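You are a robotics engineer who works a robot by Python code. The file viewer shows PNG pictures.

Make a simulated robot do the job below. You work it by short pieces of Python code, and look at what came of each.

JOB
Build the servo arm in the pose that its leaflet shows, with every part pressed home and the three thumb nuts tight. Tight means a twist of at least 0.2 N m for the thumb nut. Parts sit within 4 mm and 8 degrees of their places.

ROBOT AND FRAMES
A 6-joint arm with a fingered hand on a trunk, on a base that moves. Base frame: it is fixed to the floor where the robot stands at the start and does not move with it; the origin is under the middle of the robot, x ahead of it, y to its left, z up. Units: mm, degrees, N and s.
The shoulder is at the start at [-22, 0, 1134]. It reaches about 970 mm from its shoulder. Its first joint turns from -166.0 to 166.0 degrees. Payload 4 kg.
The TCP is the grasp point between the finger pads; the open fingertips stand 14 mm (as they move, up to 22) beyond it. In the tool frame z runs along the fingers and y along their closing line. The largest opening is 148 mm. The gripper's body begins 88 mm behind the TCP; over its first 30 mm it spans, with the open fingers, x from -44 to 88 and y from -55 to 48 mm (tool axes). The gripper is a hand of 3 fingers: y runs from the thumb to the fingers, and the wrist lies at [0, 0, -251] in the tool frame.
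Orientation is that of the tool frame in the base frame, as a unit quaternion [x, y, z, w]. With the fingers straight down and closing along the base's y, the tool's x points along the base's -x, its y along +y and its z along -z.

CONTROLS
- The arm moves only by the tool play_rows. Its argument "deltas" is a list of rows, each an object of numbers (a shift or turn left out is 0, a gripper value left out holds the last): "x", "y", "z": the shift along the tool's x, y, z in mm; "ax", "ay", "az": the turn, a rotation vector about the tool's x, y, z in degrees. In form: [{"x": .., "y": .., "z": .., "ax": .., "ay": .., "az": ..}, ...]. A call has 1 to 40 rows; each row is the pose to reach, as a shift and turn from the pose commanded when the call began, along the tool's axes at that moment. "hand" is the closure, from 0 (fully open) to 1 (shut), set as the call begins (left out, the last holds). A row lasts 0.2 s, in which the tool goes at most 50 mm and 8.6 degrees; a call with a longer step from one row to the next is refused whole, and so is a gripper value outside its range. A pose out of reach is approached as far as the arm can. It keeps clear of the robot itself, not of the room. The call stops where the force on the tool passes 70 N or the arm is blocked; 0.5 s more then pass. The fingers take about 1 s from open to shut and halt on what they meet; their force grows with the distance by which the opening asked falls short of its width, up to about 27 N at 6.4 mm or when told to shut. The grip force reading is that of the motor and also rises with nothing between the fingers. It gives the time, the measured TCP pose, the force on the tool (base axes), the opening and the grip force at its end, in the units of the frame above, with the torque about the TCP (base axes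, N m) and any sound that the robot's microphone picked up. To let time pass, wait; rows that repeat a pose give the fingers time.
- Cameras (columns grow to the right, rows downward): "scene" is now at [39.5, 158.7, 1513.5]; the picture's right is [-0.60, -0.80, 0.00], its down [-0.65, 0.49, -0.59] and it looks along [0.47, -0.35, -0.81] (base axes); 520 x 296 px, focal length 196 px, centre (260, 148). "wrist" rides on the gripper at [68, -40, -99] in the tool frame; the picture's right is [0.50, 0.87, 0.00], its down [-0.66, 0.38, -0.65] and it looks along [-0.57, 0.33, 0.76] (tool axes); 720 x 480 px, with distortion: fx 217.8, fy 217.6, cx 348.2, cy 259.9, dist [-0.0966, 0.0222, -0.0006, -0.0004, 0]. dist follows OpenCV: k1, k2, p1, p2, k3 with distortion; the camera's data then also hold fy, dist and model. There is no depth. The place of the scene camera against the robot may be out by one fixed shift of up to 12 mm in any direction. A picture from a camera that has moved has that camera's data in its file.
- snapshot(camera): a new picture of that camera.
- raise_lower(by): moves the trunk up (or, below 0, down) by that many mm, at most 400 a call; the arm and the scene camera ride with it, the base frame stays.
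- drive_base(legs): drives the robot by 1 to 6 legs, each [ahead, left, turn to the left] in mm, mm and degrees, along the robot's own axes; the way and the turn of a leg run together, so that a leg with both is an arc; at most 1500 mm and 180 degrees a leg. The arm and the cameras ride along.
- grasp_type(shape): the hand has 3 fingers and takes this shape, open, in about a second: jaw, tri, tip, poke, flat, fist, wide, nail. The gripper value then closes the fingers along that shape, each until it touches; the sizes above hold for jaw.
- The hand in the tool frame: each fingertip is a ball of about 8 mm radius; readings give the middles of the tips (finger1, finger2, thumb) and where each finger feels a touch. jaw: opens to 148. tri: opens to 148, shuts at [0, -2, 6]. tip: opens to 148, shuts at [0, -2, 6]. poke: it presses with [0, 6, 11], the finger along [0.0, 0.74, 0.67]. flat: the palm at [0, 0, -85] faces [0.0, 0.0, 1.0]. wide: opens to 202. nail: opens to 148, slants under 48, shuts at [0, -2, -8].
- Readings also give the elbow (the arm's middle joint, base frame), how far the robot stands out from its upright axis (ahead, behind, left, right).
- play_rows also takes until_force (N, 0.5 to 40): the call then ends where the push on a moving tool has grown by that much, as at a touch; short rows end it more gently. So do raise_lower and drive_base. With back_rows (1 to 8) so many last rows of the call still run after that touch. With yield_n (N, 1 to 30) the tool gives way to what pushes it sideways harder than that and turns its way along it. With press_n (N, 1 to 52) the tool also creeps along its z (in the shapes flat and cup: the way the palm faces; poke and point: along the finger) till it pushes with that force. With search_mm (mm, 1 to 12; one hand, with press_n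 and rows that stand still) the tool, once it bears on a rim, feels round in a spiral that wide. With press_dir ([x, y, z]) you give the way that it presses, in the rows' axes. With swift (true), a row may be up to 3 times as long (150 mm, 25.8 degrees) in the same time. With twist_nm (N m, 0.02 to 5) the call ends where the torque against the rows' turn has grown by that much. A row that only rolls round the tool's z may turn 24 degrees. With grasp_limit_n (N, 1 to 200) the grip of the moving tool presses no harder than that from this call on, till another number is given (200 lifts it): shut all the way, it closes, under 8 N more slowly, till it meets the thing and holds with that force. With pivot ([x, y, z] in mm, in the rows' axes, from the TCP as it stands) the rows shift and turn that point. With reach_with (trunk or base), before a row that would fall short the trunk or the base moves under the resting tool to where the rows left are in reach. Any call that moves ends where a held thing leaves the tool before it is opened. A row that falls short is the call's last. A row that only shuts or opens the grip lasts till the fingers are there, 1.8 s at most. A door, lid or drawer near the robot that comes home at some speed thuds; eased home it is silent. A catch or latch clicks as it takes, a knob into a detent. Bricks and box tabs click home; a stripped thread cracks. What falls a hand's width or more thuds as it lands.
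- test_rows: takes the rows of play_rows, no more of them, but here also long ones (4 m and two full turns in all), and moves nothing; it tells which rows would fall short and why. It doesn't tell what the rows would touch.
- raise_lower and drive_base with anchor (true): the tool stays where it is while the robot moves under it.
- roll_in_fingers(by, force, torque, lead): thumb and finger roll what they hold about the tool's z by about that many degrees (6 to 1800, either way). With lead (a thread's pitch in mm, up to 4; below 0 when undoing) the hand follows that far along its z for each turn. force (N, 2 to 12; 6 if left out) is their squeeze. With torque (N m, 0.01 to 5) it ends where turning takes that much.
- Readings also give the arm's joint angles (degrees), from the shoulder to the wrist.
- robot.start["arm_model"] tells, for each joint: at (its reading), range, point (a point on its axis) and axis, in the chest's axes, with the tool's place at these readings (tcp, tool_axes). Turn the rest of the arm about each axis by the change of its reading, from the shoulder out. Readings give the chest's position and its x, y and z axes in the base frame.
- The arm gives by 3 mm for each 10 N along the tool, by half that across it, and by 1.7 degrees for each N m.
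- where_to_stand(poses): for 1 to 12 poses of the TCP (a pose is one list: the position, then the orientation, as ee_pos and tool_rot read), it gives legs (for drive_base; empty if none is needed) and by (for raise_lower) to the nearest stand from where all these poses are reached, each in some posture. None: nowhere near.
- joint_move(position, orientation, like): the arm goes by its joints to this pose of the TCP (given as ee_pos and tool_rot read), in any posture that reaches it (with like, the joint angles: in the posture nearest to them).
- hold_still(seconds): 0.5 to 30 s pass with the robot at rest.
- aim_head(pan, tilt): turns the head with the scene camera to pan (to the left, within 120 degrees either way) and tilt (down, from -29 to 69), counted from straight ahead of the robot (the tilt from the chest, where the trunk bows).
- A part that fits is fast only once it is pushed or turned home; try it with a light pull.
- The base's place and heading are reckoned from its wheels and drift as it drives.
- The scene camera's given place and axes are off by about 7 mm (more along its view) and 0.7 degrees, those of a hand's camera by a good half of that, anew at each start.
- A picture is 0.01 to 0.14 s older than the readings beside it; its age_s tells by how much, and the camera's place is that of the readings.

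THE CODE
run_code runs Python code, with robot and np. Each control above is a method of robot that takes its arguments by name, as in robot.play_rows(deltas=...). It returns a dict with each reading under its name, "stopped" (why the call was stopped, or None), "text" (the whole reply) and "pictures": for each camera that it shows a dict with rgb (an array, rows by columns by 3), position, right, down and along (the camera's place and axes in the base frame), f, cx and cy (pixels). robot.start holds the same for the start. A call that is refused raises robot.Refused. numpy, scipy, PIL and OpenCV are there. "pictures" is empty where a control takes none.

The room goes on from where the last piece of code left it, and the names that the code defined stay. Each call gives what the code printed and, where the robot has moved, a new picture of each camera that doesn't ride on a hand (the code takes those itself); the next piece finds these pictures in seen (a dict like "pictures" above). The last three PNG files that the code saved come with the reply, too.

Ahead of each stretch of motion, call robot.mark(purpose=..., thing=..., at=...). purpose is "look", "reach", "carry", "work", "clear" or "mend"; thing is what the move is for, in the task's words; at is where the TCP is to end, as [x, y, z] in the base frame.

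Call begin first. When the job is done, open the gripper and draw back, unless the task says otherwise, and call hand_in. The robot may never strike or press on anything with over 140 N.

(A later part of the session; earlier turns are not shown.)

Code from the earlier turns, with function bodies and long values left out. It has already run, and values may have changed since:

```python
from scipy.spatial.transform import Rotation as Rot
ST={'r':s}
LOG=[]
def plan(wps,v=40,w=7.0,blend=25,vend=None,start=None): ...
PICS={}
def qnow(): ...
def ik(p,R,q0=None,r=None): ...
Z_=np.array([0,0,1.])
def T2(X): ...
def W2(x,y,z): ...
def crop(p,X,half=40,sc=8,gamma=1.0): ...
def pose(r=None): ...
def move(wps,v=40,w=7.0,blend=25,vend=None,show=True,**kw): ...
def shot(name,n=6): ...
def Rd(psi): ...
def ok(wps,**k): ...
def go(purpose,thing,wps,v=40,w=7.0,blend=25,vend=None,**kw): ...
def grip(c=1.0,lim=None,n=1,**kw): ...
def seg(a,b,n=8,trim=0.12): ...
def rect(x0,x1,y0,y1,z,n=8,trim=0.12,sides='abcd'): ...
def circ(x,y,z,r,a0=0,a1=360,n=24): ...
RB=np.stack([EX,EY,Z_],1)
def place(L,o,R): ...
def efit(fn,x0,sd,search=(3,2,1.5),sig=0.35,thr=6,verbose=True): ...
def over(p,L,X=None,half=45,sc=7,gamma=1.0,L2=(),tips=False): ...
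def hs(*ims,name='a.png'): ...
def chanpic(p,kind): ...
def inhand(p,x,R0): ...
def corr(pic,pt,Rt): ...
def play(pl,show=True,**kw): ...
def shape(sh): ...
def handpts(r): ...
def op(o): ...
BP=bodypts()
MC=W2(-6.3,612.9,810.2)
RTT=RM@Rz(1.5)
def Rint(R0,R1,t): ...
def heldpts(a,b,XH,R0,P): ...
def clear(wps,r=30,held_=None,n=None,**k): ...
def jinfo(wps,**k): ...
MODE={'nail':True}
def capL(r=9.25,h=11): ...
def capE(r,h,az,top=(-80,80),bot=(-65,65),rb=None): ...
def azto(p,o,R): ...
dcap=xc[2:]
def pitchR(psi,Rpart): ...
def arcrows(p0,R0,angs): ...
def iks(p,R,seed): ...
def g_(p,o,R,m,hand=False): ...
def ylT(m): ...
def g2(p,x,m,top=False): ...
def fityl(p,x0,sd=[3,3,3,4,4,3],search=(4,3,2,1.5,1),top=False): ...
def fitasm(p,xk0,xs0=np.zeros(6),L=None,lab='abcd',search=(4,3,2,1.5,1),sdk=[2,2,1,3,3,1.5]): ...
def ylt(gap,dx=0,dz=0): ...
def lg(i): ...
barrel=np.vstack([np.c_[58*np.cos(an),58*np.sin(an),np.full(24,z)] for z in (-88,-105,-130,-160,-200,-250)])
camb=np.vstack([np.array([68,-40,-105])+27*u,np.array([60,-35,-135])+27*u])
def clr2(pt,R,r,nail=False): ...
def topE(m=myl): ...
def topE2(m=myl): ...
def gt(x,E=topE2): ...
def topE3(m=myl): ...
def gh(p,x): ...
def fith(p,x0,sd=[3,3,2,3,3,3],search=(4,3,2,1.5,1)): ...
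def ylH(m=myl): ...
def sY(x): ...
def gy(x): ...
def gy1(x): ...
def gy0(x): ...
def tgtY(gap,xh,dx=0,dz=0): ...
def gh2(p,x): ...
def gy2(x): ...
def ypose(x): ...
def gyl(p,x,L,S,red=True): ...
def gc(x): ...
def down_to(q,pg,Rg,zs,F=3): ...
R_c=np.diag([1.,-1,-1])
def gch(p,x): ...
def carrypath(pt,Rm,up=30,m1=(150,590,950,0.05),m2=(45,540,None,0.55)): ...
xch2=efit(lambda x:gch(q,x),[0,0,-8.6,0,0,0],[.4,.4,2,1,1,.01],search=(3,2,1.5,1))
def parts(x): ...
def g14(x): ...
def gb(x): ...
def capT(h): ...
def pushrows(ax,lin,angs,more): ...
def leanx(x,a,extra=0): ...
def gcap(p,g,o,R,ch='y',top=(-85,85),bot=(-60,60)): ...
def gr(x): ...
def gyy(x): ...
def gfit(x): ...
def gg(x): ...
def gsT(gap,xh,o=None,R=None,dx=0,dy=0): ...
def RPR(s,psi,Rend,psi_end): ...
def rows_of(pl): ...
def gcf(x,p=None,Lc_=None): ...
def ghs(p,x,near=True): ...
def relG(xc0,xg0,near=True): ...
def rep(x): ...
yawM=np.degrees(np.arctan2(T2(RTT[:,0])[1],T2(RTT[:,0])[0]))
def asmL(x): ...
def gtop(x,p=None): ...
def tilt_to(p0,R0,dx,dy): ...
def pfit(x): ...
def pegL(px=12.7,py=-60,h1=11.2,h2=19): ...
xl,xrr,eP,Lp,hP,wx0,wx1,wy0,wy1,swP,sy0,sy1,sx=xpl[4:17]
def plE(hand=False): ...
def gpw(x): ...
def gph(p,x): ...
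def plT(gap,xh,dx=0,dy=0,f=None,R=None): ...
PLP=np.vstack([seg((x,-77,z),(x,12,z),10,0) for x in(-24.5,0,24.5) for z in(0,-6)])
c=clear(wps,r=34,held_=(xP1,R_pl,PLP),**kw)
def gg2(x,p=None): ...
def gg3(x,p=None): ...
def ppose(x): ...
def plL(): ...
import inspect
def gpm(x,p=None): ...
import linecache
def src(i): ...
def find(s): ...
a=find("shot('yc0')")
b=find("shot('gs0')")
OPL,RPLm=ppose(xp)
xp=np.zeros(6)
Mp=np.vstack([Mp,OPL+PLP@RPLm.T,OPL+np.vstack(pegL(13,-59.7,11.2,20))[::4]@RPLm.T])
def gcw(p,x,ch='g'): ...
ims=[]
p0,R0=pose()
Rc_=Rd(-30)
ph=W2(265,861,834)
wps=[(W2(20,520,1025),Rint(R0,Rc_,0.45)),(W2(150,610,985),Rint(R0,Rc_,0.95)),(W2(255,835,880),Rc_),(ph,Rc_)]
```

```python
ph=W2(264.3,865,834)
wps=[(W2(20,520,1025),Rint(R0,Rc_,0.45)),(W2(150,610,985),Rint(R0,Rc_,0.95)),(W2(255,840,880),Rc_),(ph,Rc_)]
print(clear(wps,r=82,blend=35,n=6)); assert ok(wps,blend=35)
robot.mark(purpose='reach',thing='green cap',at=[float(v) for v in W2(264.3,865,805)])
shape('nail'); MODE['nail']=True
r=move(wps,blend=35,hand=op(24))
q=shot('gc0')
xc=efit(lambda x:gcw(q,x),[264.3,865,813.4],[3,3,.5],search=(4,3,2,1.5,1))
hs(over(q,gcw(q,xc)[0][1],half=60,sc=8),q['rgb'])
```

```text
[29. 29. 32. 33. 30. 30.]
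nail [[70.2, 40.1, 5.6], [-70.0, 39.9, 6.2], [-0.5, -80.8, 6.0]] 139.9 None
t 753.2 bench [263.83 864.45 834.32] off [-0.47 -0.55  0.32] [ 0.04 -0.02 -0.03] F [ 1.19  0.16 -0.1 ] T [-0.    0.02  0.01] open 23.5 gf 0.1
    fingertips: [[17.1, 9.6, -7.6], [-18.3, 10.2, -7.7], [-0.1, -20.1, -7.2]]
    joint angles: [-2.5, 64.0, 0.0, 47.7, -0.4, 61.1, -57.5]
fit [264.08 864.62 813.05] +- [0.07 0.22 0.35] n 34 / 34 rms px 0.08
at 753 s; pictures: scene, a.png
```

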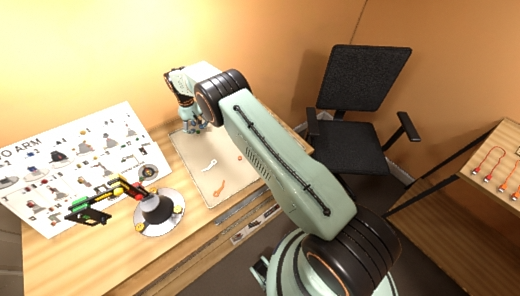

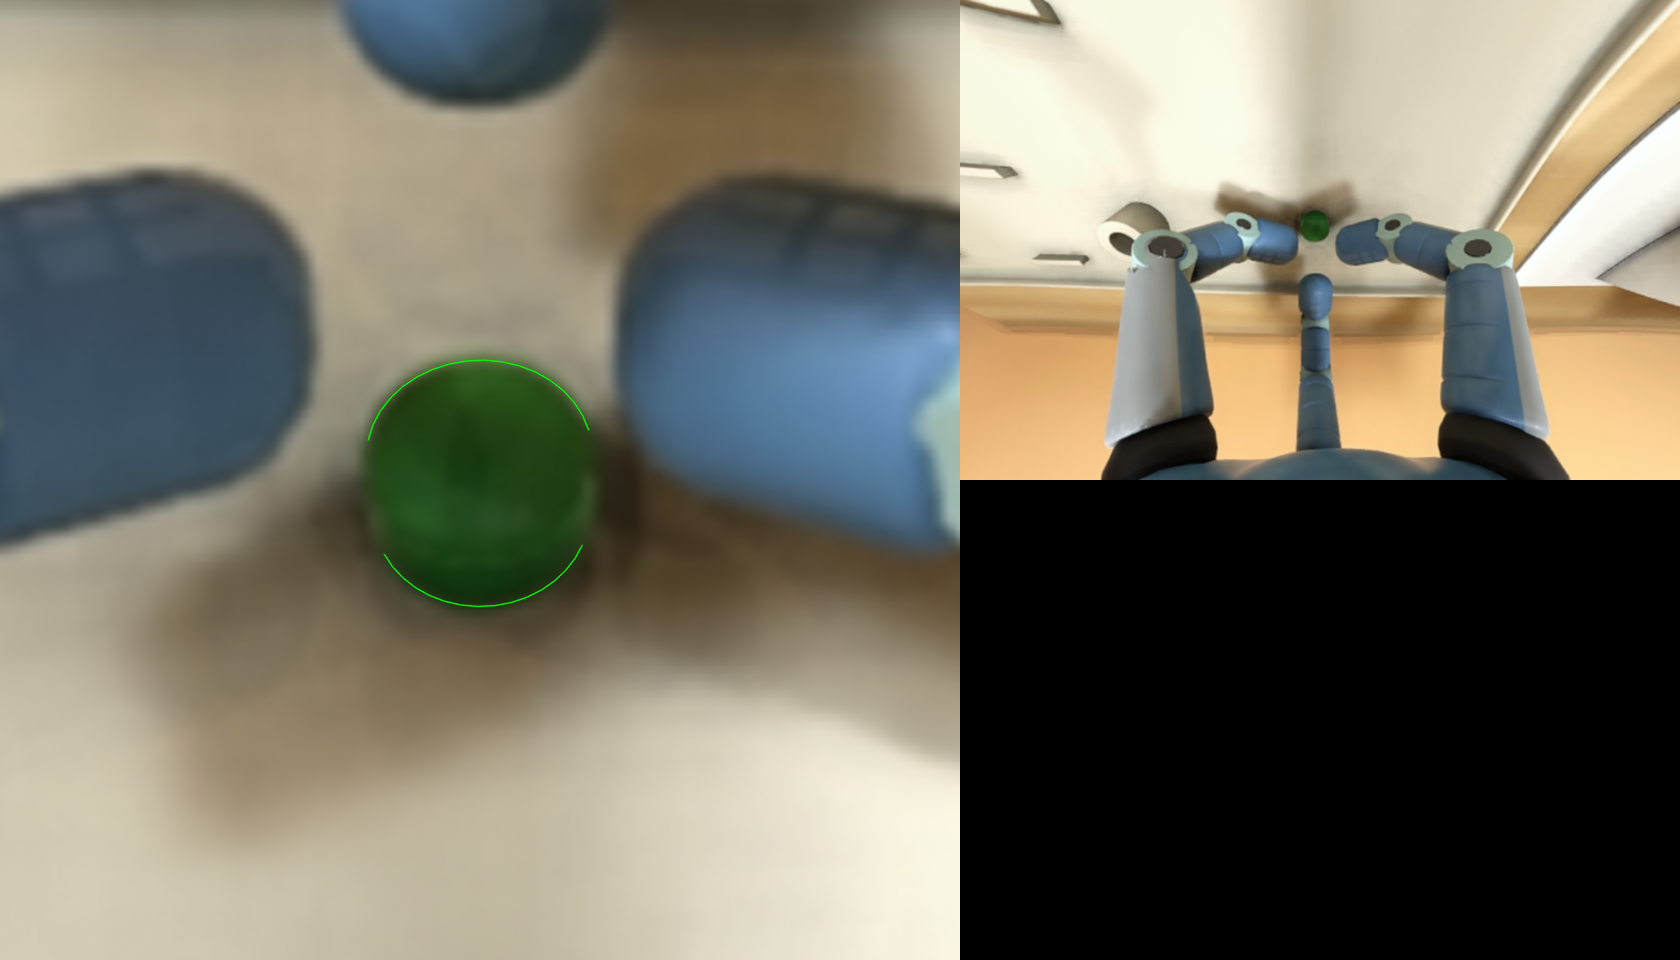

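```python
r=down_to(q,W2(xc[0],xc[1],804),Rc_,(829,824,819,814,810,807,805,803.5,802,801))
r=grip(1.0,lim=7,n=1)
q=shot('gc1')
def gch(p,x,ch='g'):
    o,R=inhand(p,x,R_c); return [(chanpic(p,ch),place(capE(*dcap,azto(p,o,R),top=None,bot=(-45,45))+[circ(0,0,-0.6,dcap[0],azto(p,o,R)+a0,azto(p,o,R)+a1,6) for a0,a1 in((105,140),(220,255))],o,R))]
xch=efit(lambda x:gch(q,x),[0,0,-9.0,0,0,0],[.5,.5,1.5,1,1,.01],search=(3,2,1.5,1))
hs(over(q,gch(q,xch)[0][1],half=45,sc=9))
```

```text
t 755.8 bench [264.25 864.85 804.51] off [-0.16  0.16  0.73] [ 0.2   0.03 -0.05] F [ 0.25 -0.37 -0.1 ] T [-0.    0.02 -0.01] open 23.6 gf 0.1
    fingertips: [[17.1, 9.6, -7.6], [-17.1, 10.6, -7.6], [-0.1, -20.1, -7.2]]
    touch: [-, [-15.6, 8.5, 0.1], -]
    joint angles: [-2.5, 67.2, 0.0, 46.3, -0.4, 59.2, -57.5]
    stopped in row 10: the force on the tool changed by as much as was asked; the commanded pose now lies on the row's line, as far along as the tool got
t 756.5 bench [264.26 864.6  804.74] off [-0.14 -0.09  0.96] [ 0.15  0.03 -0.05] F [-0.26  1.18  0.7 ] T [ 0.03  0.01 -0.01] open 15.9 gf 7.0
    mean force: [-0.03, -0.13, 0.59]
    fingertips: [[13.3, 8.1, -8.0], [-13.5, 8.0, -7.5], [0.1, -16.2, -7.9]]
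    touch: [[9.0, 4.8, -6.4], [-8.8, 4.8, -5.1], [-0.5, -9.7, -7.2]]
    joint angles: [-2.5, 67.2, 0.0, 46.3, -0.4, 59.3, -57.5]
fit [-0.5   1.13 -9.77 -0.42  0.08 -0.  ] +- [0.22 0.17 0.33 0.96 0.96 0.01] n 27 / 28 rms px 0.15
at 756 s; pictures: scene, a.png
```

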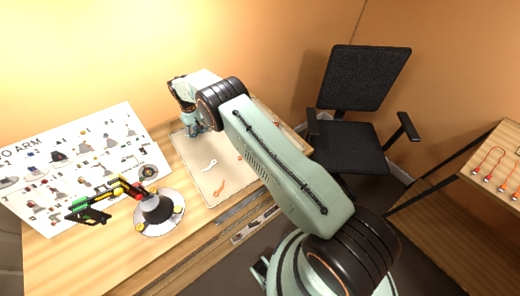

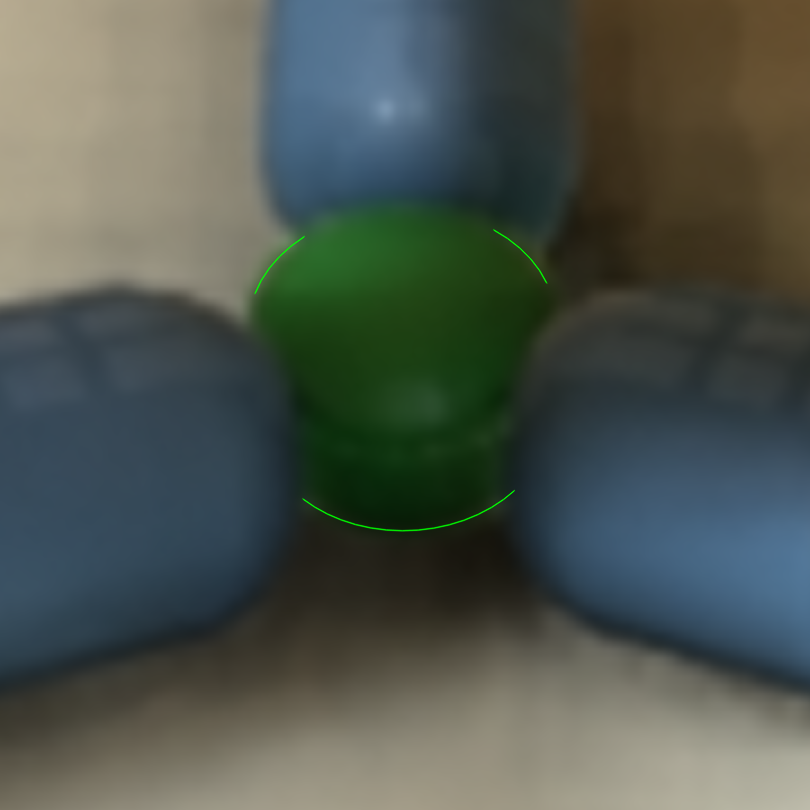

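```python
Rm=pitchR(-30,RPLm); xcap=np.array([0,0.2,-9.7]); nz=RPLm[:,2]
pt=OPL+nz*(9.7+17)-Rm@xcap
p0,R0=pose()
wps=[(p0+[0,0,35],R0),(W2(150,610,975),Rint(R0,Rm,0.03)),(W2(20,525,1020),Rint(R0,Rm,0.5)),(pt+W2(22,-28,-3),Rint(R0,Rm,0.93)),(pt-Rm[:,2]*10,Rm),(pt,Rm)]
kw=dict(blend=25,v=38,w=6.5)
jinfo(wps,**kw); c=clear(wps,r=17,**kw); print(c); assert c.min()>12
r=go('carry','green cap',wps,grasp_limit_n=9,**kw)
q=shot('gc2')
xch2=efit(lambda x:gch(q,x),xch,[.5,.5,1.5,1,1,.01],search=(3,2,1.5,1))
hs(over(q,gch(q,xch2)[0][1]+place(plL(),OPL,RPLm),X=OPL+RPLm@[0,-25,0],half=120,sc=4,gamma=.7),crop(q,OPL,40,12,.6)[0])
```

```text
rows 25 minJ5 26.0 steps [ 7.  7. 12. 19.  8. 23.] J6 -58.0 98.0 end [ -71.   47.  112. -105.   95.   97.    0.]
[113. 109.  92.  83.  84.  97. 103. 108.  98.  87.  75.  59.  50.  54.  44.  33.  26.  25.  26.  30.  34.  28.  24.  15.   6.]
Traceback (most recent call last):
  File "code307", line 6, in <module>
    jinfo(wps,**kw); c=clear(wps,r=17,**kw); print(c); assert c.min()>12
                                                              ^^^^^^^^^^
AssertionError
at 756 s; pictures: none, as the robot has not moved
```

```python
def near(pt,R,r,M=None):
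    M=Mp if M is None else M
    H=np.vstack([BP,handpts(r)]); Q=pt+H@R.T; D=np.linalg.norm(Q[:,None]-M,axis=2); i,j=np.unravel_index(D.argmin(),D.shape)
    return D[i,j].round(1),'tool',H[i].round(),'plate frame',(RPLm.T@(M[j]-OPL)).round()
print(near(pt,Rm,17)); print(near(pt-nz*17,Rm,17)); print(near(pt-nz*17,Rm,17,OPL+np.vstack(pegL(13,-59.7,11.2,24))@RPLm.T))
```

```text
(np.float64(5.7), 'tool', array([ -4., -25.,  12.]), 'plate frame', array([24., -8., -0.]))
(np.float64(1.2), 'tool', array([18., 18.,  6.]), 'plate frame', array([-24.,  -8.,  -6.]))
(np.float64(29.7), 'tool', array([  9., -40., -11.]), 'plate frame', array([ 16., -54.,  11.]))
at 756 s; pictures: none, as the robot has not moved
```

```python
def clearH(pl,r,held_=None):
    H=np.vstack([handpts(r)[::3],barrel[::2],camb[::2]]); out=[]
    for a,b in pl:
        Q=a+H@b.T
        if held_ is not None: Q=np.vstack([Q,heldpts(a,b,*held_)])
        out.append(int(cKDTree(Mp).query(Q)[0].min()))
    return np.array(out)
from scipy.spatial import cKDTree
c=clearH(plan(wps,**kw),17); print(c); assert c.min()>10
r=go('carry','green cap',wps,grasp_limit_n=9,**kw)
q=shot('gc2')
xch2=efit(lambda x:gch(q,x),xch,[.5,.5,1.5,1,1,.01],search=(3,2,1.5,1))
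hs(over(q,gch(q,xch2)[0][1]+place(plL(),OPL,RPLm),X=OPL+RPLm@[0,-25,0],half=120,sc=4,gamma=.7),crop(q,OPL,40,12,.6)[0])
```

```text
[111 107  92  83  84  96 105 108  97  86  71  58  49  54  45  35  33  34  39  42  44  40  33  24  18]
t 761.9 bench [-111.91  565.3  1046.45] off [-0.62  0.54 -0.53] [-0.14  0.16  0.17] F [0.29 0.85 0.  ] T [0.02 0.03 0.  ] open 14.6 gf 8.9
    fingertips: [[12.2, 5.9, -8.5], [-13.1, 5.6, -8.4], [0.5, -14.6, -8.4]]
    touch: [[7.7, 2.7, -9.8], [-7.7, 3.4, -9.5], [-1.4, -9.6, -9.7]]
    joint angles: [-71.1, 46.9, 0.0, 111.8, -104.6, 94.7, 96.6]
fit [ -0.98   0.61 -10.78  -0.44  -0.13   0.  ] +- [0.32 0.34 0.58 0.98 0.99 0.01] n 11 / 28 rms px 0.18
at 762 s; pictures: scene, a.png
```

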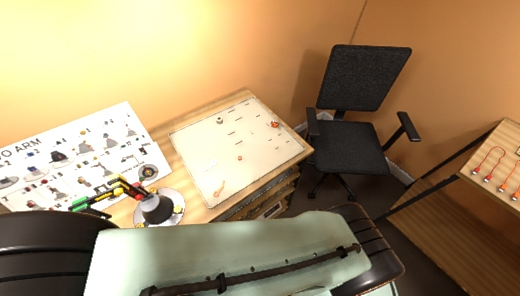

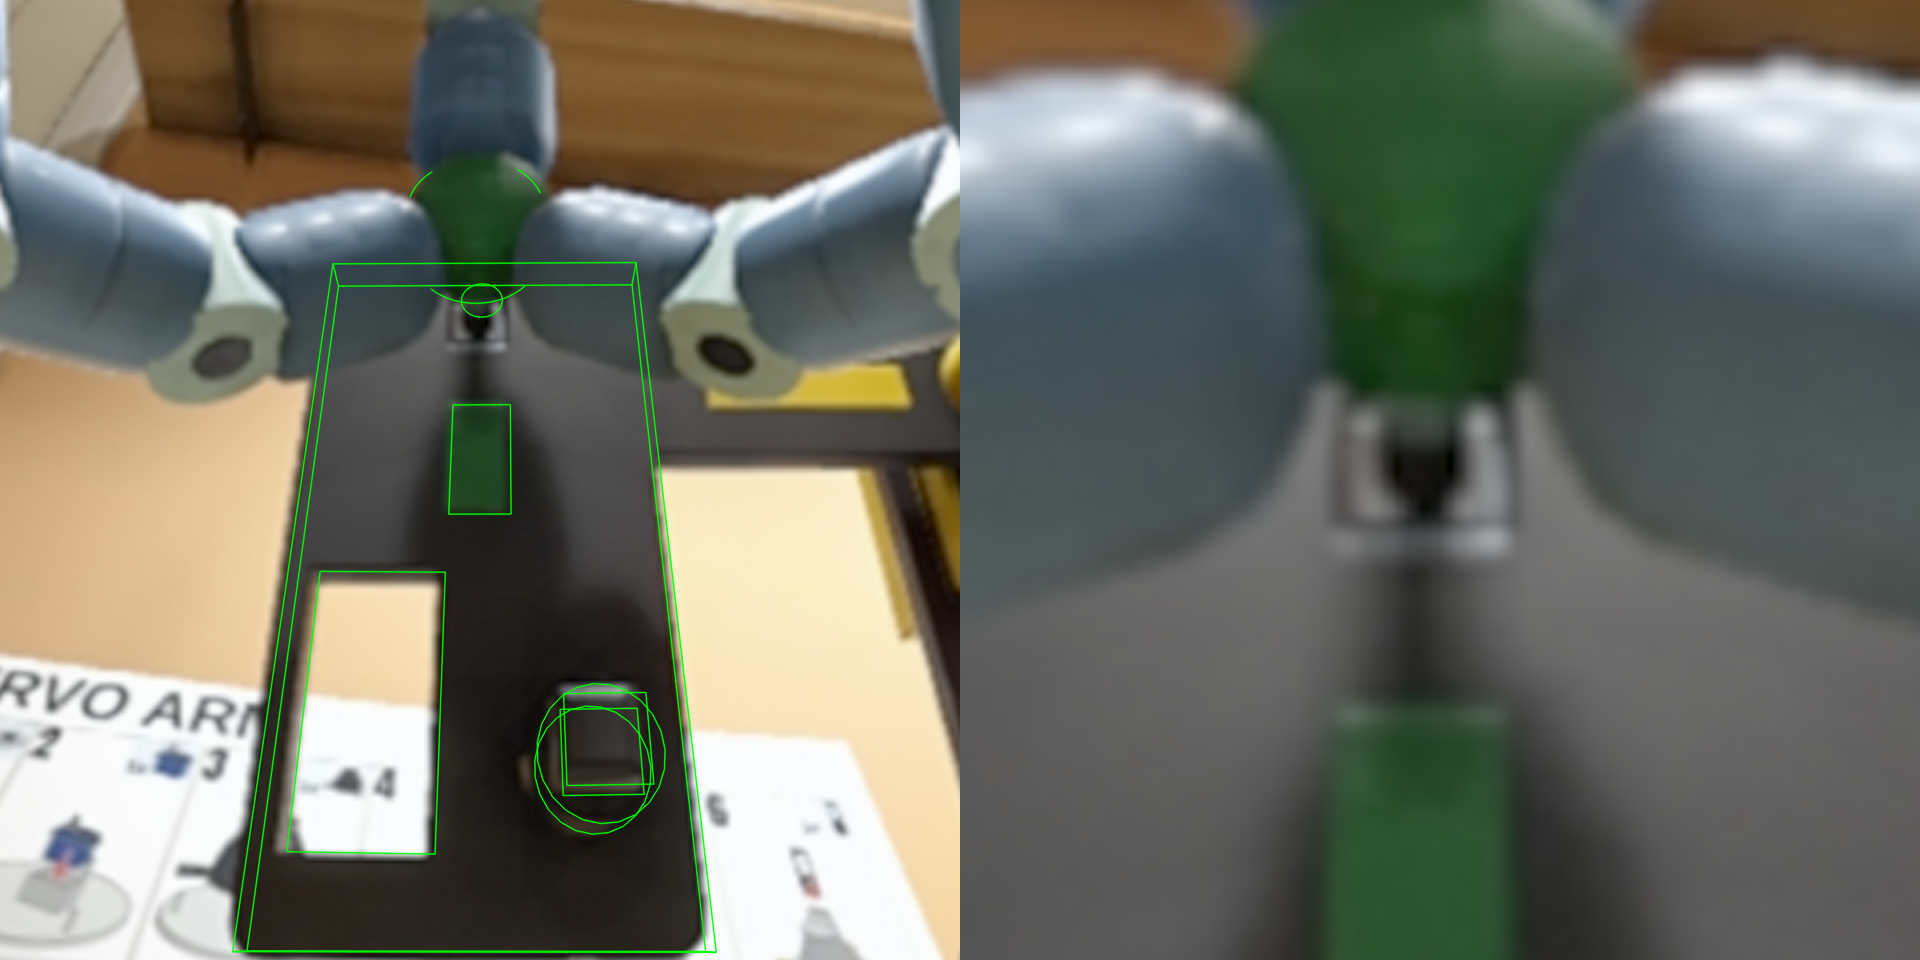

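```python
def plE2():
    L=[seg((xl,-73,-.3),(xl,-26,-.3),14,0),seg((xrr,-73,-.3),(xrr,-30,-.3),12,0),seg((-19,-Lp,-.3),(19,-Lp,-.3),10,0),
       seg((wx0+2,wy0,0),(wx1-2,wy0,0),5,0),seg((wx1,wy0+2,0),(wx1,wy1-8,0),6,0),seg((wx0,wy0+2,-6),(wx0,wy1-3,-6),6,0),seg((wx0+3,wy1,-6),(wx1-2,wy1,-6),5,0)]
    return L,rect(-swP,swP,sy0,sy1,.2,5,.2)
def gpm2(x,p=None):
    p=q if p is None else p
    o,R=ppose(x);L,S=plE2(); return [(p,place(L,o,R)),(chanpic(p,'g'),place(S,o,R))]
x2=efit(gpm2,np.array([-.8,0,-.3,0,0,0]),[2,2,2,1.5,1.5,1.5],search=(4,3,2,1.5,1))
o,R=ppose(x2); print(RTT.T@(o-MC),Rot.from_matrix(RTT.T@R).as_euler('xyz',degrees=True))
tp=np.array(q['tips']); 
def cc(tp):
    A=2*(tp[1:,:2]-tp[0,:2]); b=(tp[1:,:2]**2).sum(1)-(tp[0,:2]**2).sum(); return np.linalg.solve(A,b)
print('tips centre',cc(tp),'yellow',cc(np.array(PICS['yc2']['tips'])))
for xc_ in (np.r_[cc(tp),-10],xch2[:3]): print('cap rel',R.T@(q['tcp']+q['R']@xc_-o))
hs(over(q,sum([l for _,l in gpm2(x2)],[])+place(rect(-4.3,4.3,-4.3,4.3,0,2,0),o,R),X=OPL+RPLm@[0,-25,0],half=120,sc=4,gamma=.7),crop(PICS['yc2'],PICS['yc2']['tcp']+PICS['yc2']['R']@[0,0,-5],40,6,.6)[0],crop(q,q['tcp']+q['R']@[0,0,-5],40,6,.6)[0])
```

```text
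fit [-0.78 -2.18 -0.56  1.21 -0.35  3.07] +- [0.08 0.25 0.05 0.35 0.11 0.49] n 68 / 78 rms px 0.22
[-100.64  -42.49  237.12] [93.95 -3.81  0.77]
tips centre [-0.38 -0.51] yellow [ 0.81 -0.72]
cap rel [-0.19  0.42 24.03]
cap rel [-0.88  1.53 24.75]
at 762 s; pictures: a.png
```

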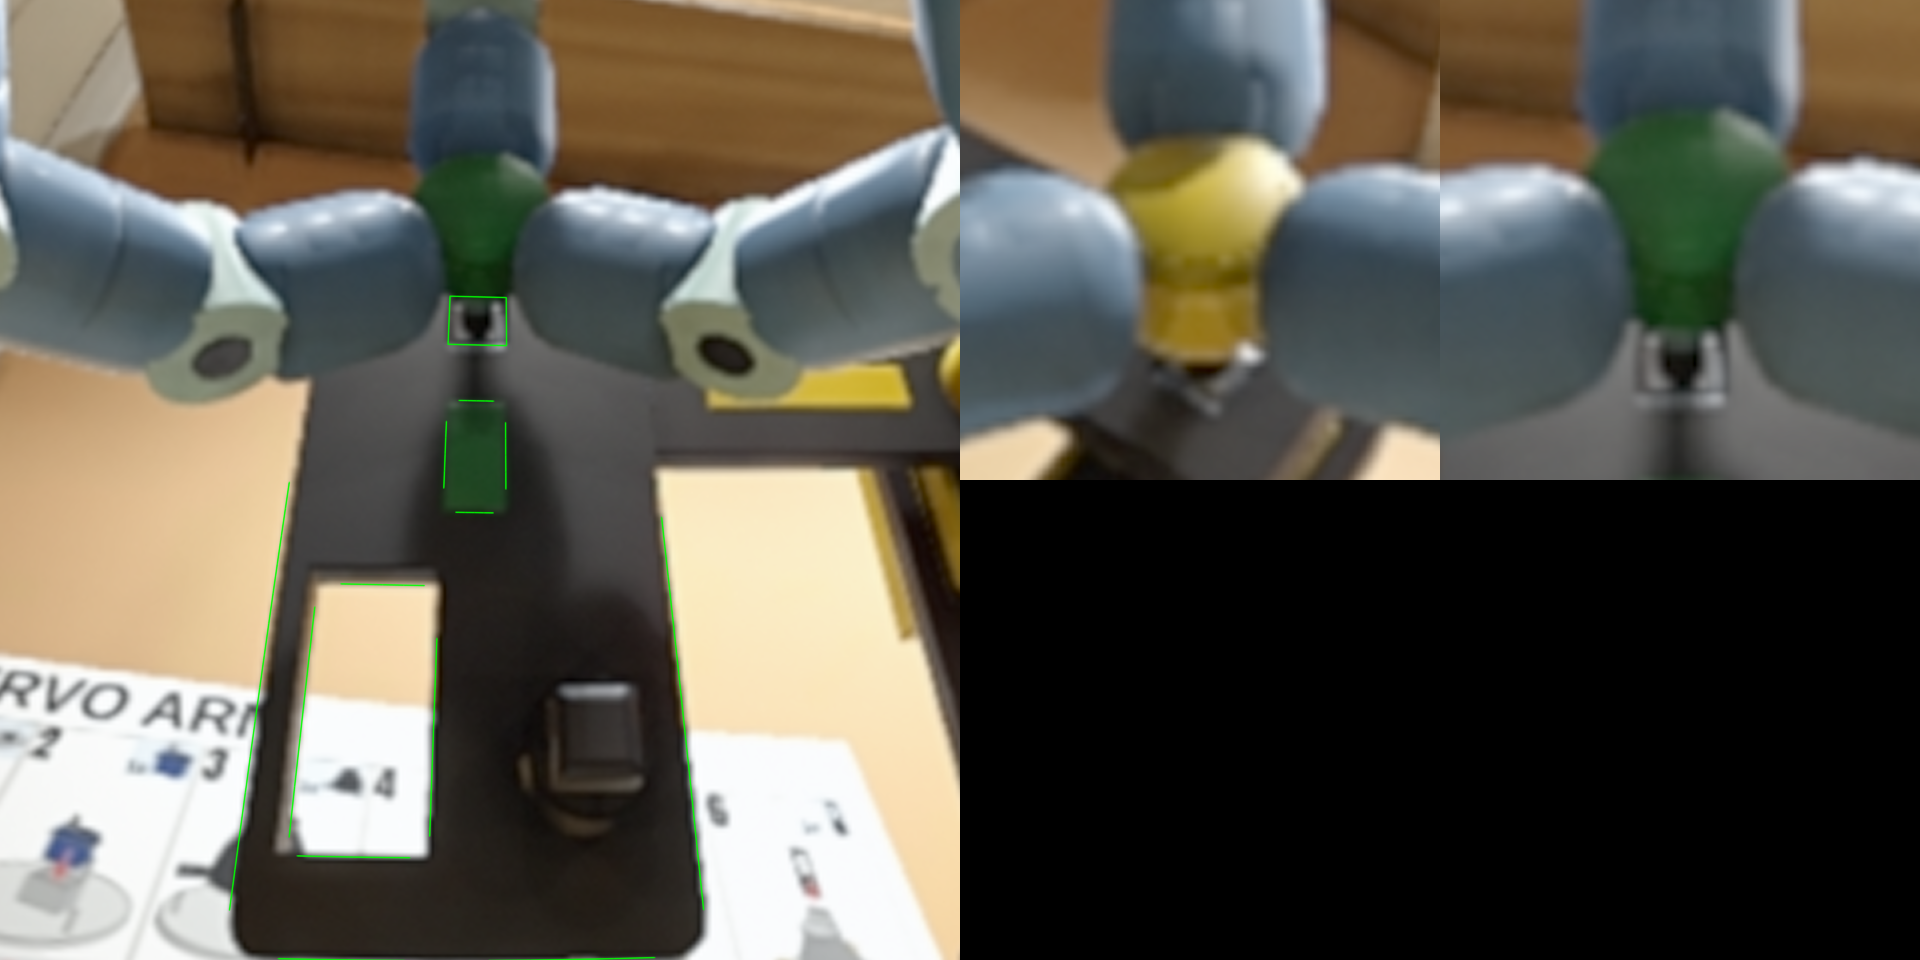

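```python
def capO(p,x):
    o,R=inhand(p,x,R_c); return place([circ(0,0,-.5,8.9,n=40),circ(0,0,-9.4,8.9,n=40)],o,R)
c0=q['tcp']+q['R']@[0,0,-6]
hs(over(q,capO(q,[-.4,-.5,-13,0,0,0]),X=c0,half=30,sc=11,gamma=.5),over(q,capO(q,[-1.5,.7,-11.3,0,0,0]),X=c0,half=30,sc=11,gamma=.5),over(PICS['yc2'],capO(PICS['yc2'],[.1,-.1,-9.5,0,0,0]),X=PICS['yc2']['tcp']+PICS['yc2']['R']@[0,0,-6],half=30,sc=11,gamma=.7))
for k in ('yc1','yc2','yc3','yc4','yc5','rc2','rc3','rc4','gc1','gc2'): print(k,PICS[k]['tips'].tolist())
for i in (305,306,307,308,309,310): print(LOG[i]['touch'] if 'touch' in LOG[i] else [l for l in LOG[i]['text'].split('\n') if 'touch' in l])
```

```text
yc1 [[12.7, 8.0, -8.3], [-12.0, 6.7, -8.6], [-0.2, -14.9, -8.3]]
yc2 [[13.2, 6.4, -8.9], [-12.1, 5.4, -8.9], [1.1, -15.0, -9.5]]
yc3 [[13.2, 6.4, -8.9], [-12.8, 5.8, -8.8], [1.1, -15.0, -9.5]]
yc4 [[13.0, 5.5, -9.2], [-12.6, 7.2, -8.4], [1.1, -15.0, -9.5]]
yc5 [[12.6, 7.4, -10.1], [-12.7, 6.5, -9.9], [1.1, -15.0, -9.5]]
rc2 [[12.6, 6.4, -9.1], [-12.7, 7.7, -9.2], [0.0, -15.0, -9.0]]
rc3 [[12.6, 6.4, -9.1], [-11.2, 5.6, -9.0], [0.0, -15.0, -9.0]]
rc4 [[12.7, 5.7, -10.2], [-12.1, 6.6, -9.2], [0.0, -15.0, -9.0]]
gc1 [[13.3, 8.1, -8.0], [-13.5, 8.0, -7.5], [0.1, -16.2, -7.9]]
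gc2 [[12.2, 5.9, -8.5], [-13.1, 5.6, -8.4], [0.5, -14.6, -8.4]]
[[9.2, 3.8, -7.6], [-7.2, 4.0, -7.4], [1.7, -8.7, -8.1]]
[[8.9, 2.9, -9.5], [-7.3, 3.3, -8.4], [0.9, -9.8, -9.2]]
[[8.9, 3.2, -9.5], [-6.7, 2.9, -9.6], [1.0, -9.6, -8.3]]
[[7.9, 3.7, -8.1], [-7.1, 4.2, -9.1], [1.5, -10.4, -7.8]]
[[8.2, 4.0, -7.4], [-7.1, 2.0, -9.9], [1.3, -9.4, -8.1]]
[[8.1, 5.4, -6.0], [-8.5, 4.0, -7.9], [1.2, -9.7, -5.5]]
at 762 s; pictures: a.png
```

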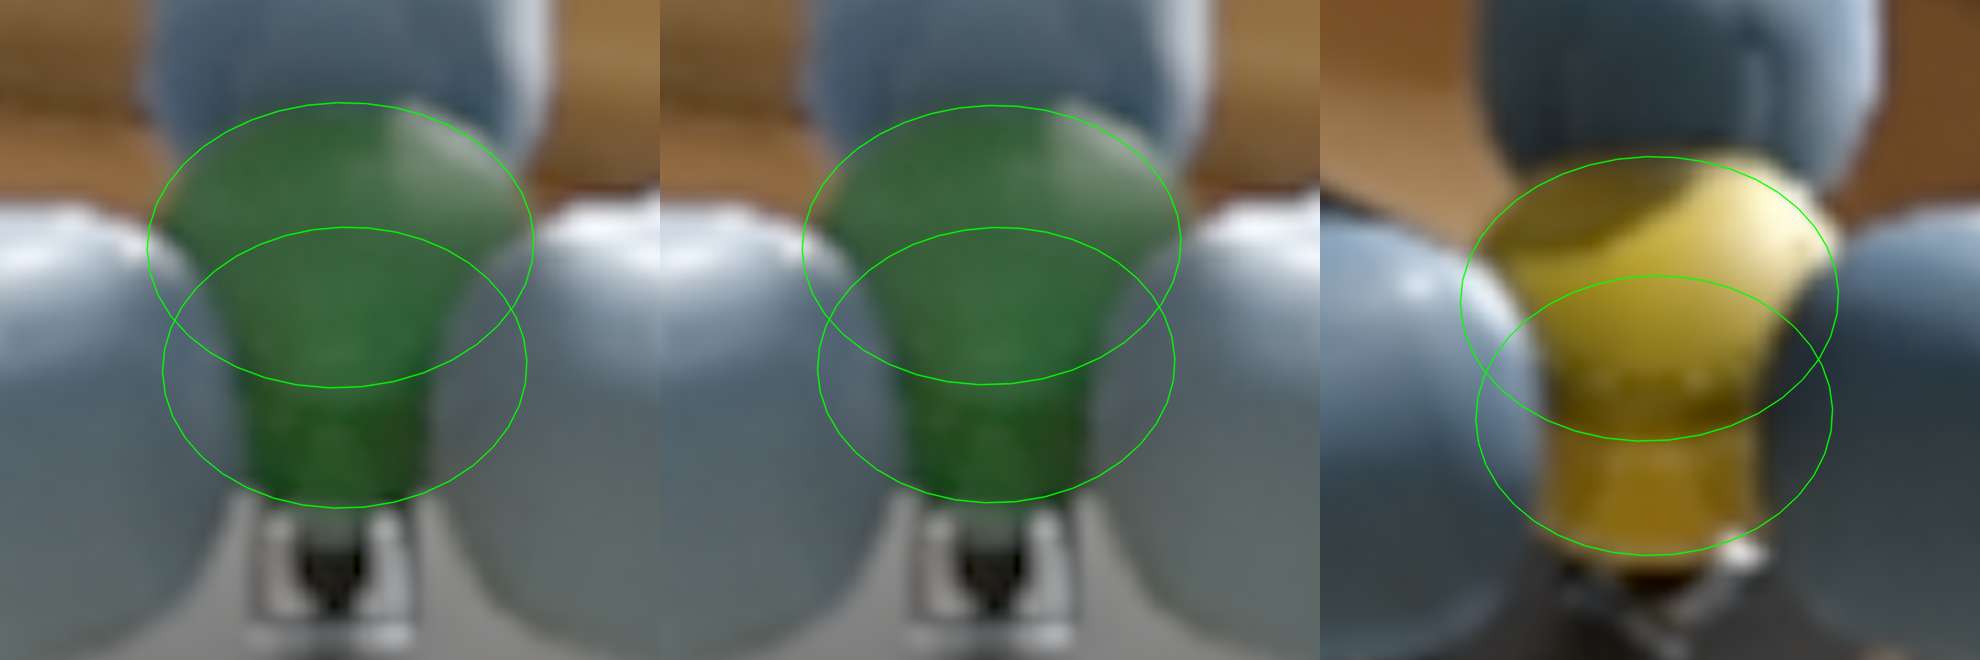

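```python
xj=efit(lambda x:gpm2(x)+gpm(x+[.6,0,.2,0,0,0],PICS['gp6']),x2,[2,2,2,1.5,1.5,1.5],search=(3,2,1.5,1))
xcap=np.array([-.8,0,-12.3])
for x in (x2,xj):
    o,R=ppose(x); print(RTT.T@(o-MC),Rot.from_matrix(RTT.T@R).as_euler('xyz',degrees=True),'cap rel',R.T@(q['tcp']+q['R']@xcap-o))
oP,RP=ppose((x2+xj)/2); nz=RP[:,2]; Rm=pitchR(-30,RP)
def capT(h): return oP+nz*(h+9.7)-Rm@xcap,Rm
P=[corr(q,*capT(h)) for h in (14,11,8.8,7,5.5,4.2,3)]
r=play(P,until_force=2.5)
q=shot('gc3')
x3=efit(gpm2,x2,[2,3,1,1.5,1.5,1.5],search=(5,4,3,2,1.5,1))
o,R=ppose(x3); print(RTT.T@(o-MC),Rot.from_matrix(RTT.T@R).as_euler('xyz',degrees=True),'cap rel',R.T@(q['tcp']+q['R']@xcap-o))
hs(over(q,sum([l for _,l in gpm2(x3)],[]),X=OPL+RPLm@[0,-25,0],half=120,sc=4,gamma=.7),over(q,capO(q,np.r_[xcap,0,0,0]),X=q['tcp'],half=30,sc=14,gamma=.5))
```

```text
fit [-0.75 -2.13 -0.5   1.12 -0.55  4.49] +- [0.06 0.19 0.04 0.26 0.09 0.41] n 136 / 170 rms px 0.24
[-100.64  -42.49  237.12] [93.95 -3.81  0.77] cap rel [-0.52  1.11 26.3 ]
[-100.61  -42.44  237.19] [93.86 -4.02  2.2 ] cap rel [-1.22  1.05 26.33]
t 763.7 bench [-110.71  578.96 1047.37] off [-0.4   0.58  0.19] [-0.16 -0.22  0.1 ] F [-0.83  0.19 -0.9 ] T [ 0.03  0.01 -0.02] open 14.6 gf 8.9
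    fingertips: [[12.2, 5.9, -8.5], [-13.1, 5.6, -8.4], [0.5, -14.6, -8.4]]
    touch: [[8.4, 3.2, -8.7], [-8.3, 3.2, -9.4], [-1.3, -9.7, -8.5]]
    joint angles: [-68.8, 46.6, 0.0, 114.0, -110.4, 94.6, 97.7]
fit [-0.62 -1.74  0.23  1.32 -0.48  2.61] +- [0.09 0.33 0.05 0.4  0.13 0.52] n 57 / 78 rms px 0.27
[-100.47  -42.05  237.91] [94.07 -3.93  0.3 ] cap rel [ 0.35  0.1  13.34]
at 764 s; pictures: scene, a.png
```

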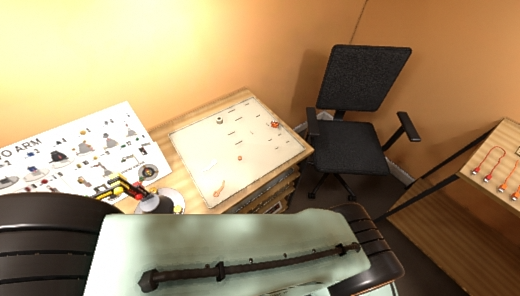

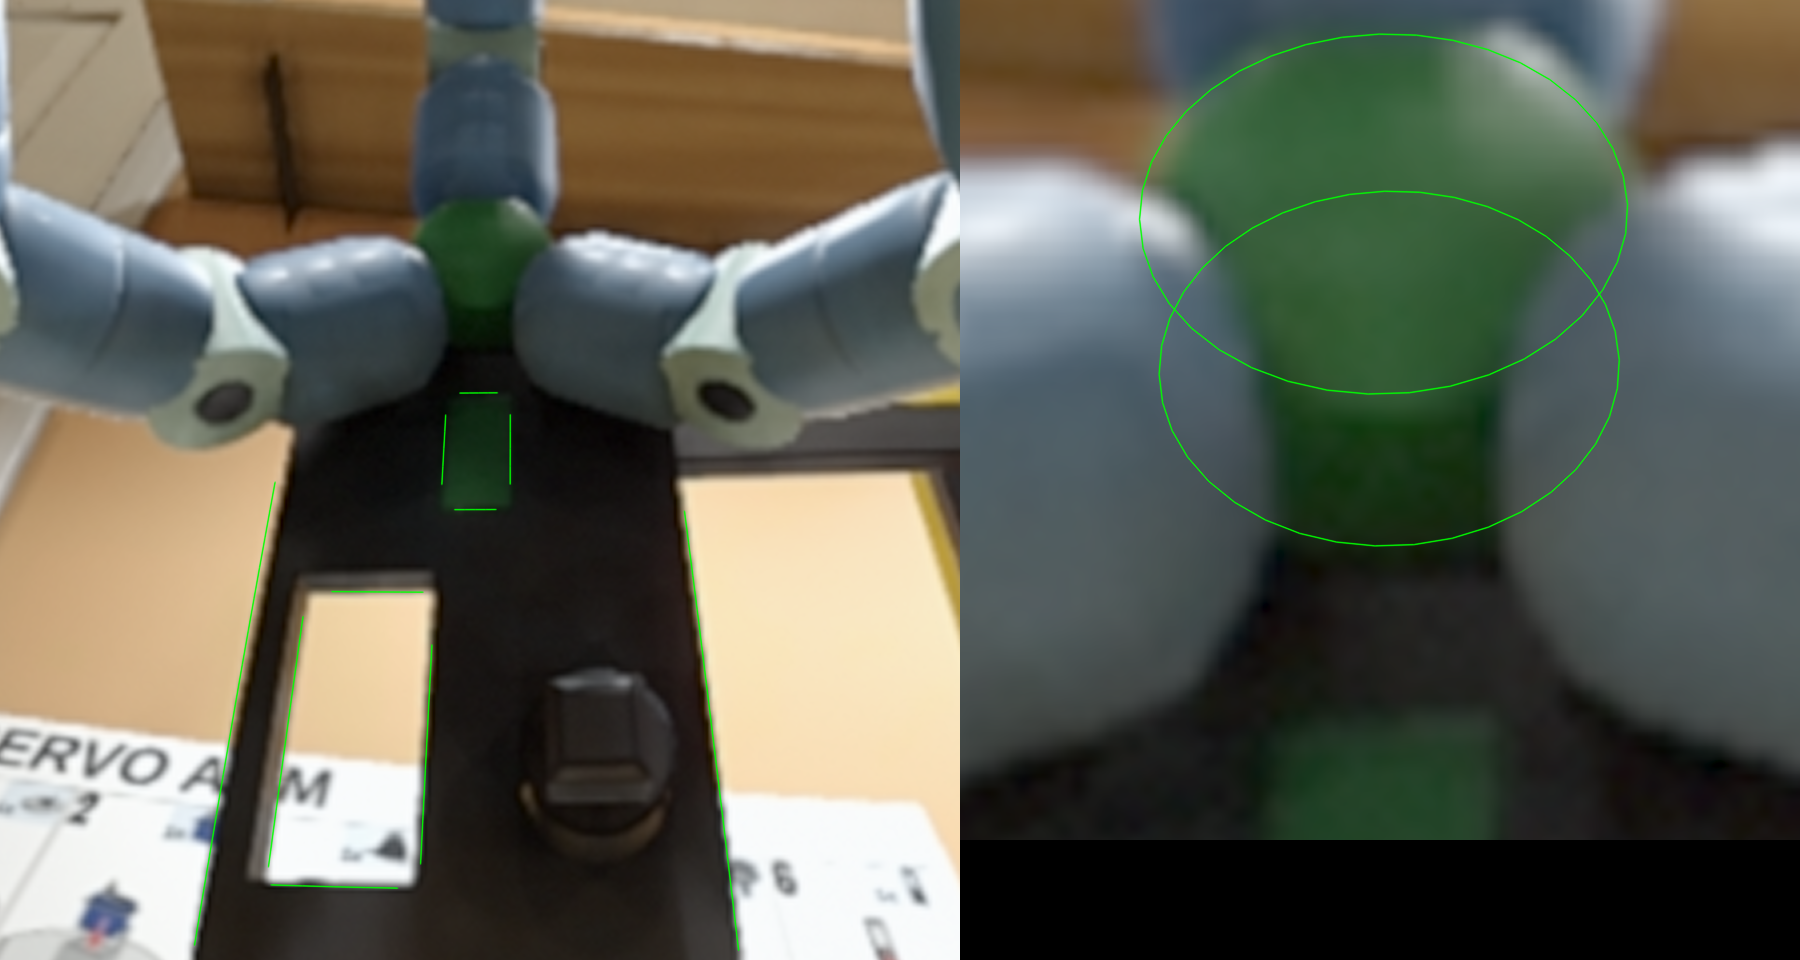

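```python
ax=-nz; pS,RS0=pose()
pl=[(pS+ax*s,RS0) for s in (1.2,2.4)]
pl+=arcrows(pl[-1][0],RS0,[1,2,3,3.9,4.6]); pe,Re=pl[-1]; ax2=Re@RS0.T@ax
pl+=[(pe+ax2*s+Z_*0.15*s,Re) for s in (1.2,2.4,3.6,4.8,6,7,8)]
plC=pl
robot.mark(purpose='work',thing='green cap',at=[float(v) for v in pe])
r=play(pl,until_force=4)
q=shot('gc4')
def leanP(x,a):
    o,R=ppose(x); (o2,R2),=arcrows(o,R,[a]); return np.r_[RTT.T@(o2-OPL),RTT.T@Rot.from_matrix(R2@RPLm.T).as_rotvec(degrees=True)]
def relx(xa,qa,qb):
    """plate pose as if it had ridden with the hand from picture qa to qb"""
    o,R=ppose(xa); D=qb['R']@qa['R'].T; o2=qb['tcp']+D@(o-qa['tcp']); R2=D@R
    return np.r_[RTT.T@(o2-OPL),RTT.T@Rot.from_matrix(R2@RPLm.T).as_rotvec(degrees=True)]
x4=efit(gpm2,relx(x3,PICS['gc3'],q)+[0,-2,0,0,0,0],[2,3,1,2,1.5,2],search=(6,5,4,3,2,1.5,1))
o,R=ppose(x4); print(RTT.T@(o-MC),Rot.from_matrix(RTT.T@R).as_euler('xyz',degrees=True),'cap rel',R.T@(q['tcp']+q['R']@xcap-o))
hs(over(q,sum([l for _,l in gpm2(x4)],[]),X=o+R@[0,-25,0],half=120,sc=4,gamma=.7),over(q,capO(q,np.r_[xcap,0,0,0]),X=q['tcp'],half=30,sc=14,gamma=.5))
```

```text
t 766.8 bench [-110.4   598.07 1052.16] off [-1.76 -2.55 -0.44] [-0.03 -0.16  0.03] F [-0.64 -2.81  0.8 ] T [-0.03 -0.03 -0.02] open 16.1 gf 9.2
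    fingertips: [[11.9, 6.3, -10.3], [-13.1, 5.6, -8.4], [0.5, -14.7, -9.5]]
    touch: [[6.6, 2.9, -10.6], [-9.1, 3.7, -10.2], [-1.0, -11.9, -8.3]]
    joint angles: [-66.8, 43.3, 0.0, 113.6, -110.8, 88.4, 94.7]
fit [-1.44 12.58  5.   -3.96  0.1   0.63] +- [0.11 0.26 0.03 0.31 0.12 0.47] n 51 / 78 rms px 0.24
[-101.3   -27.73  242.68] [88.77 -3.49 -1.36] cap rel [0.13 0.23 7.91]
at 767 s; pictures: scene, a.png
```

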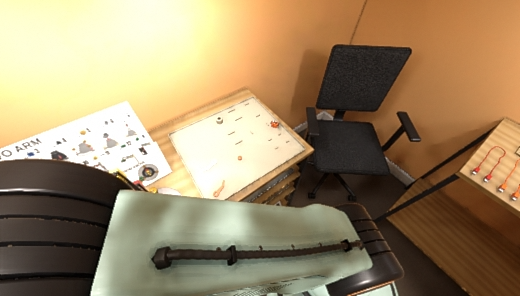

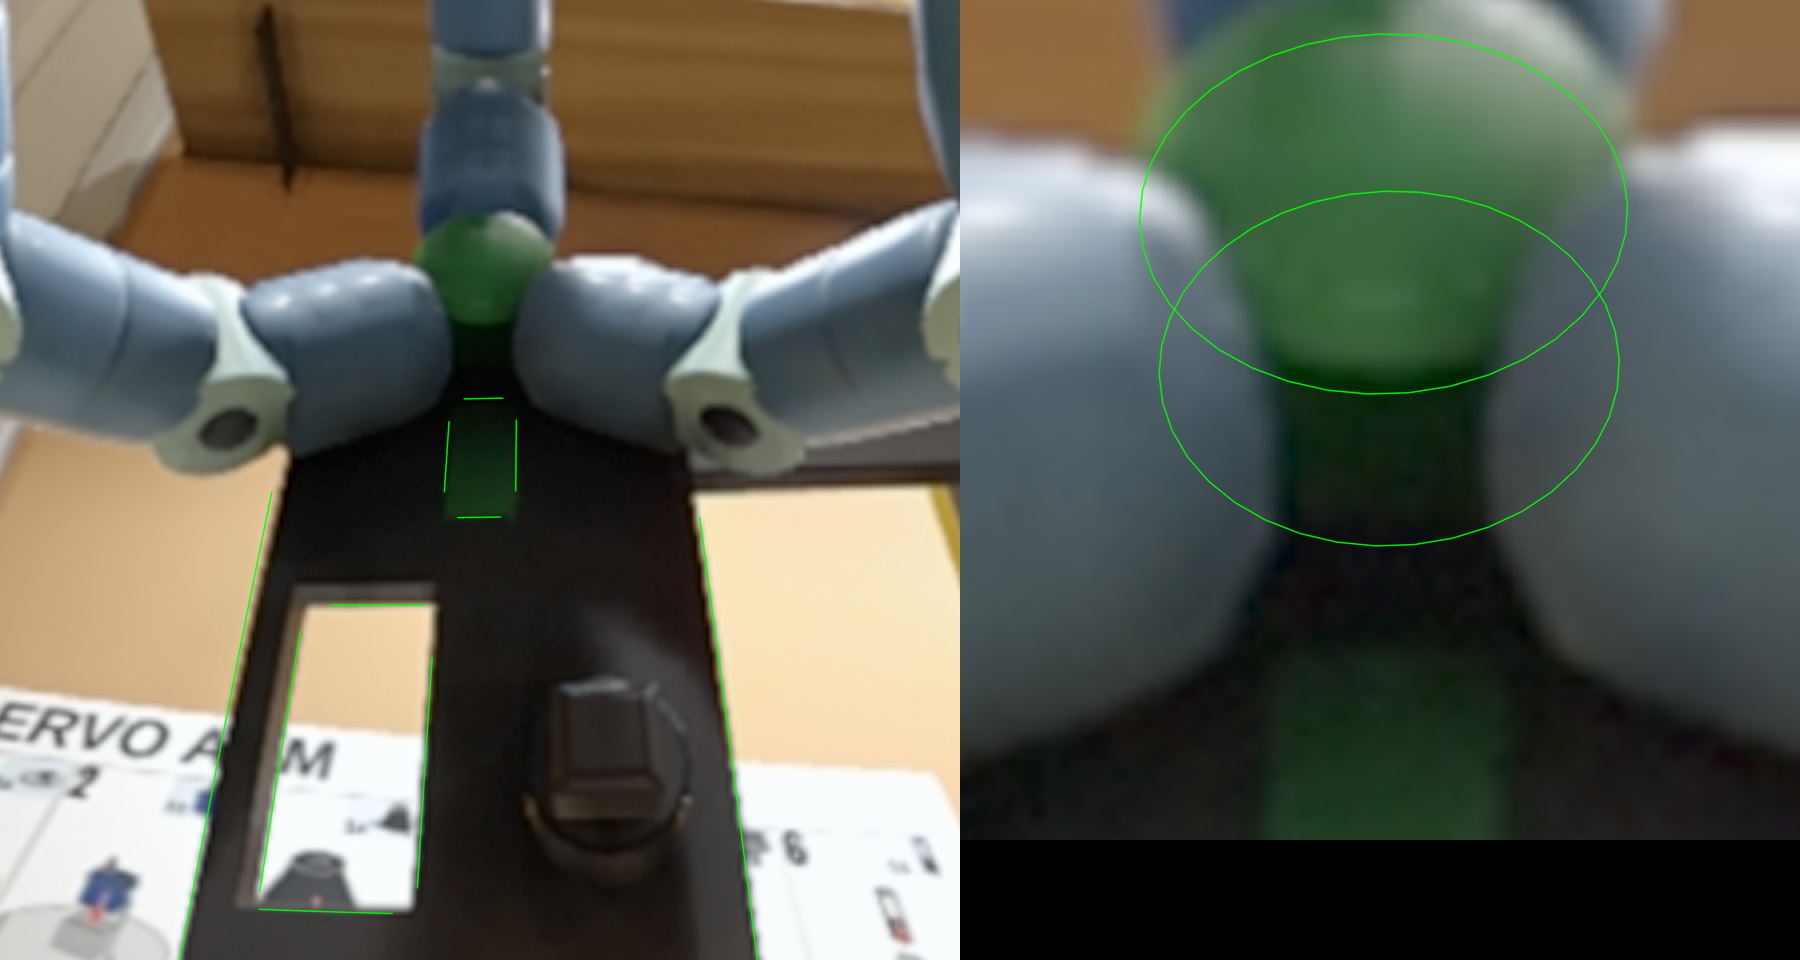

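```python
oP,RP=ppose((x2+np.zeros(6))/2+[0,0,0,0,0,0]); print(RTT.T@(oP-MC),Rot.from_matrix(RTT.T@RP).as_euler('xyz',degrees=True))
Mp=np.vstack([Mp,oP+np.vstack(capL(9,12))[::3]@RP.T+RP[:,2]*12.3])
psiQ=yawM-1.5-180; Rq=Rd(psiQ)
pQ=oP+RP@[0,0,(11-39)/2-1.0]-RTT[:,0]*18.3; pQ[2]=oP[2]+5.5
print(T2(pQ))
backC=[plC[i] for i in (8,6,4,2)]+[(pS+ax*2.2,RS0)]
rel=[(pS+ax*s,RS0) for s in (2,1,-3,-12,-24)]
st=rel[-1]
wps=[(st[0]+W2(0,-14,22),RPR(0.9,-45,RS0,-30)),(W2(-118,555,1110),RPR(0.45,-115,RS0,-30)),(pQ+W2(0,-10,62),RPR(0.04,psiQ+6,RS0,-30)),(pQ+Z_*36,Rq)]
plx=plan(wps,start=st,blend=22,v=36,w=7.5)
print(len(plx),clearH(plx,48))
t=robot.test_rows(deltas=rows_of(backC[-1:]+rel[-1:]+plx)); print(t['text'])
qq=qnow();J=[]
for a_,b_ in rel+plx: qq,e=ik(a_,b_,qq);J.append(qq)
print(np.round(J)[::2])
print(clearH([(pQ+Z_*s,Rq) for s in (30,20,10,0)],48))
```

```text
[-100.25  -41.4   237.4 ] [93.35 -3.63 -0.73]
[-126.59  597.11 1053.1 ]
26 [32 37 41 42 41 41 41 42 43 44 46 48 52 56 57 57 57 57 57 57 58 59 61 57 45 37]
every row is in reach
fingertips at the last pose, as now bent (base frame): [[619.0, 39.0, 1099.0], [595.0, 45.0, 1098.0], [612.0, 61.0, 1099.0]]
[[ -69.   47.  114. -111.   95.   98.]
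 [ -69.   47.  114. -110.   95.   98.]
 [ -72.   47.  115. -108.   96.   99.]
 [ -73.   42.  117. -105.   91.  104.]
 [ -74.   36.  116.  -99.   84.  110.]
 [ -74.   33.  113.  -91.   79.  114.]
 [ -73.   29.  110.  -83.   73.  118.]
 [ -71.   25.  108.  -76.   67.  121.]
 [ -69.   22.  106.  -68.   61.  125.]
 [ -66.   18.  105.  -60.   55.  127.]
 [ -64.   20.   97.  -49.   58.  128.]
 [ -61.   22.   90.  -38.   62.  130.]
 [ -57.   25.   84.  -28.   66.  133.]
 [ -53.   26.   78.  -18.   69.  137.]
 [ -49.   28.   74.   -9.   71.  142.]
 [ -47.   31.   72.   -5.   72.  145.]]
[31 22 14  9]
at 767 s; pictures: scene
```

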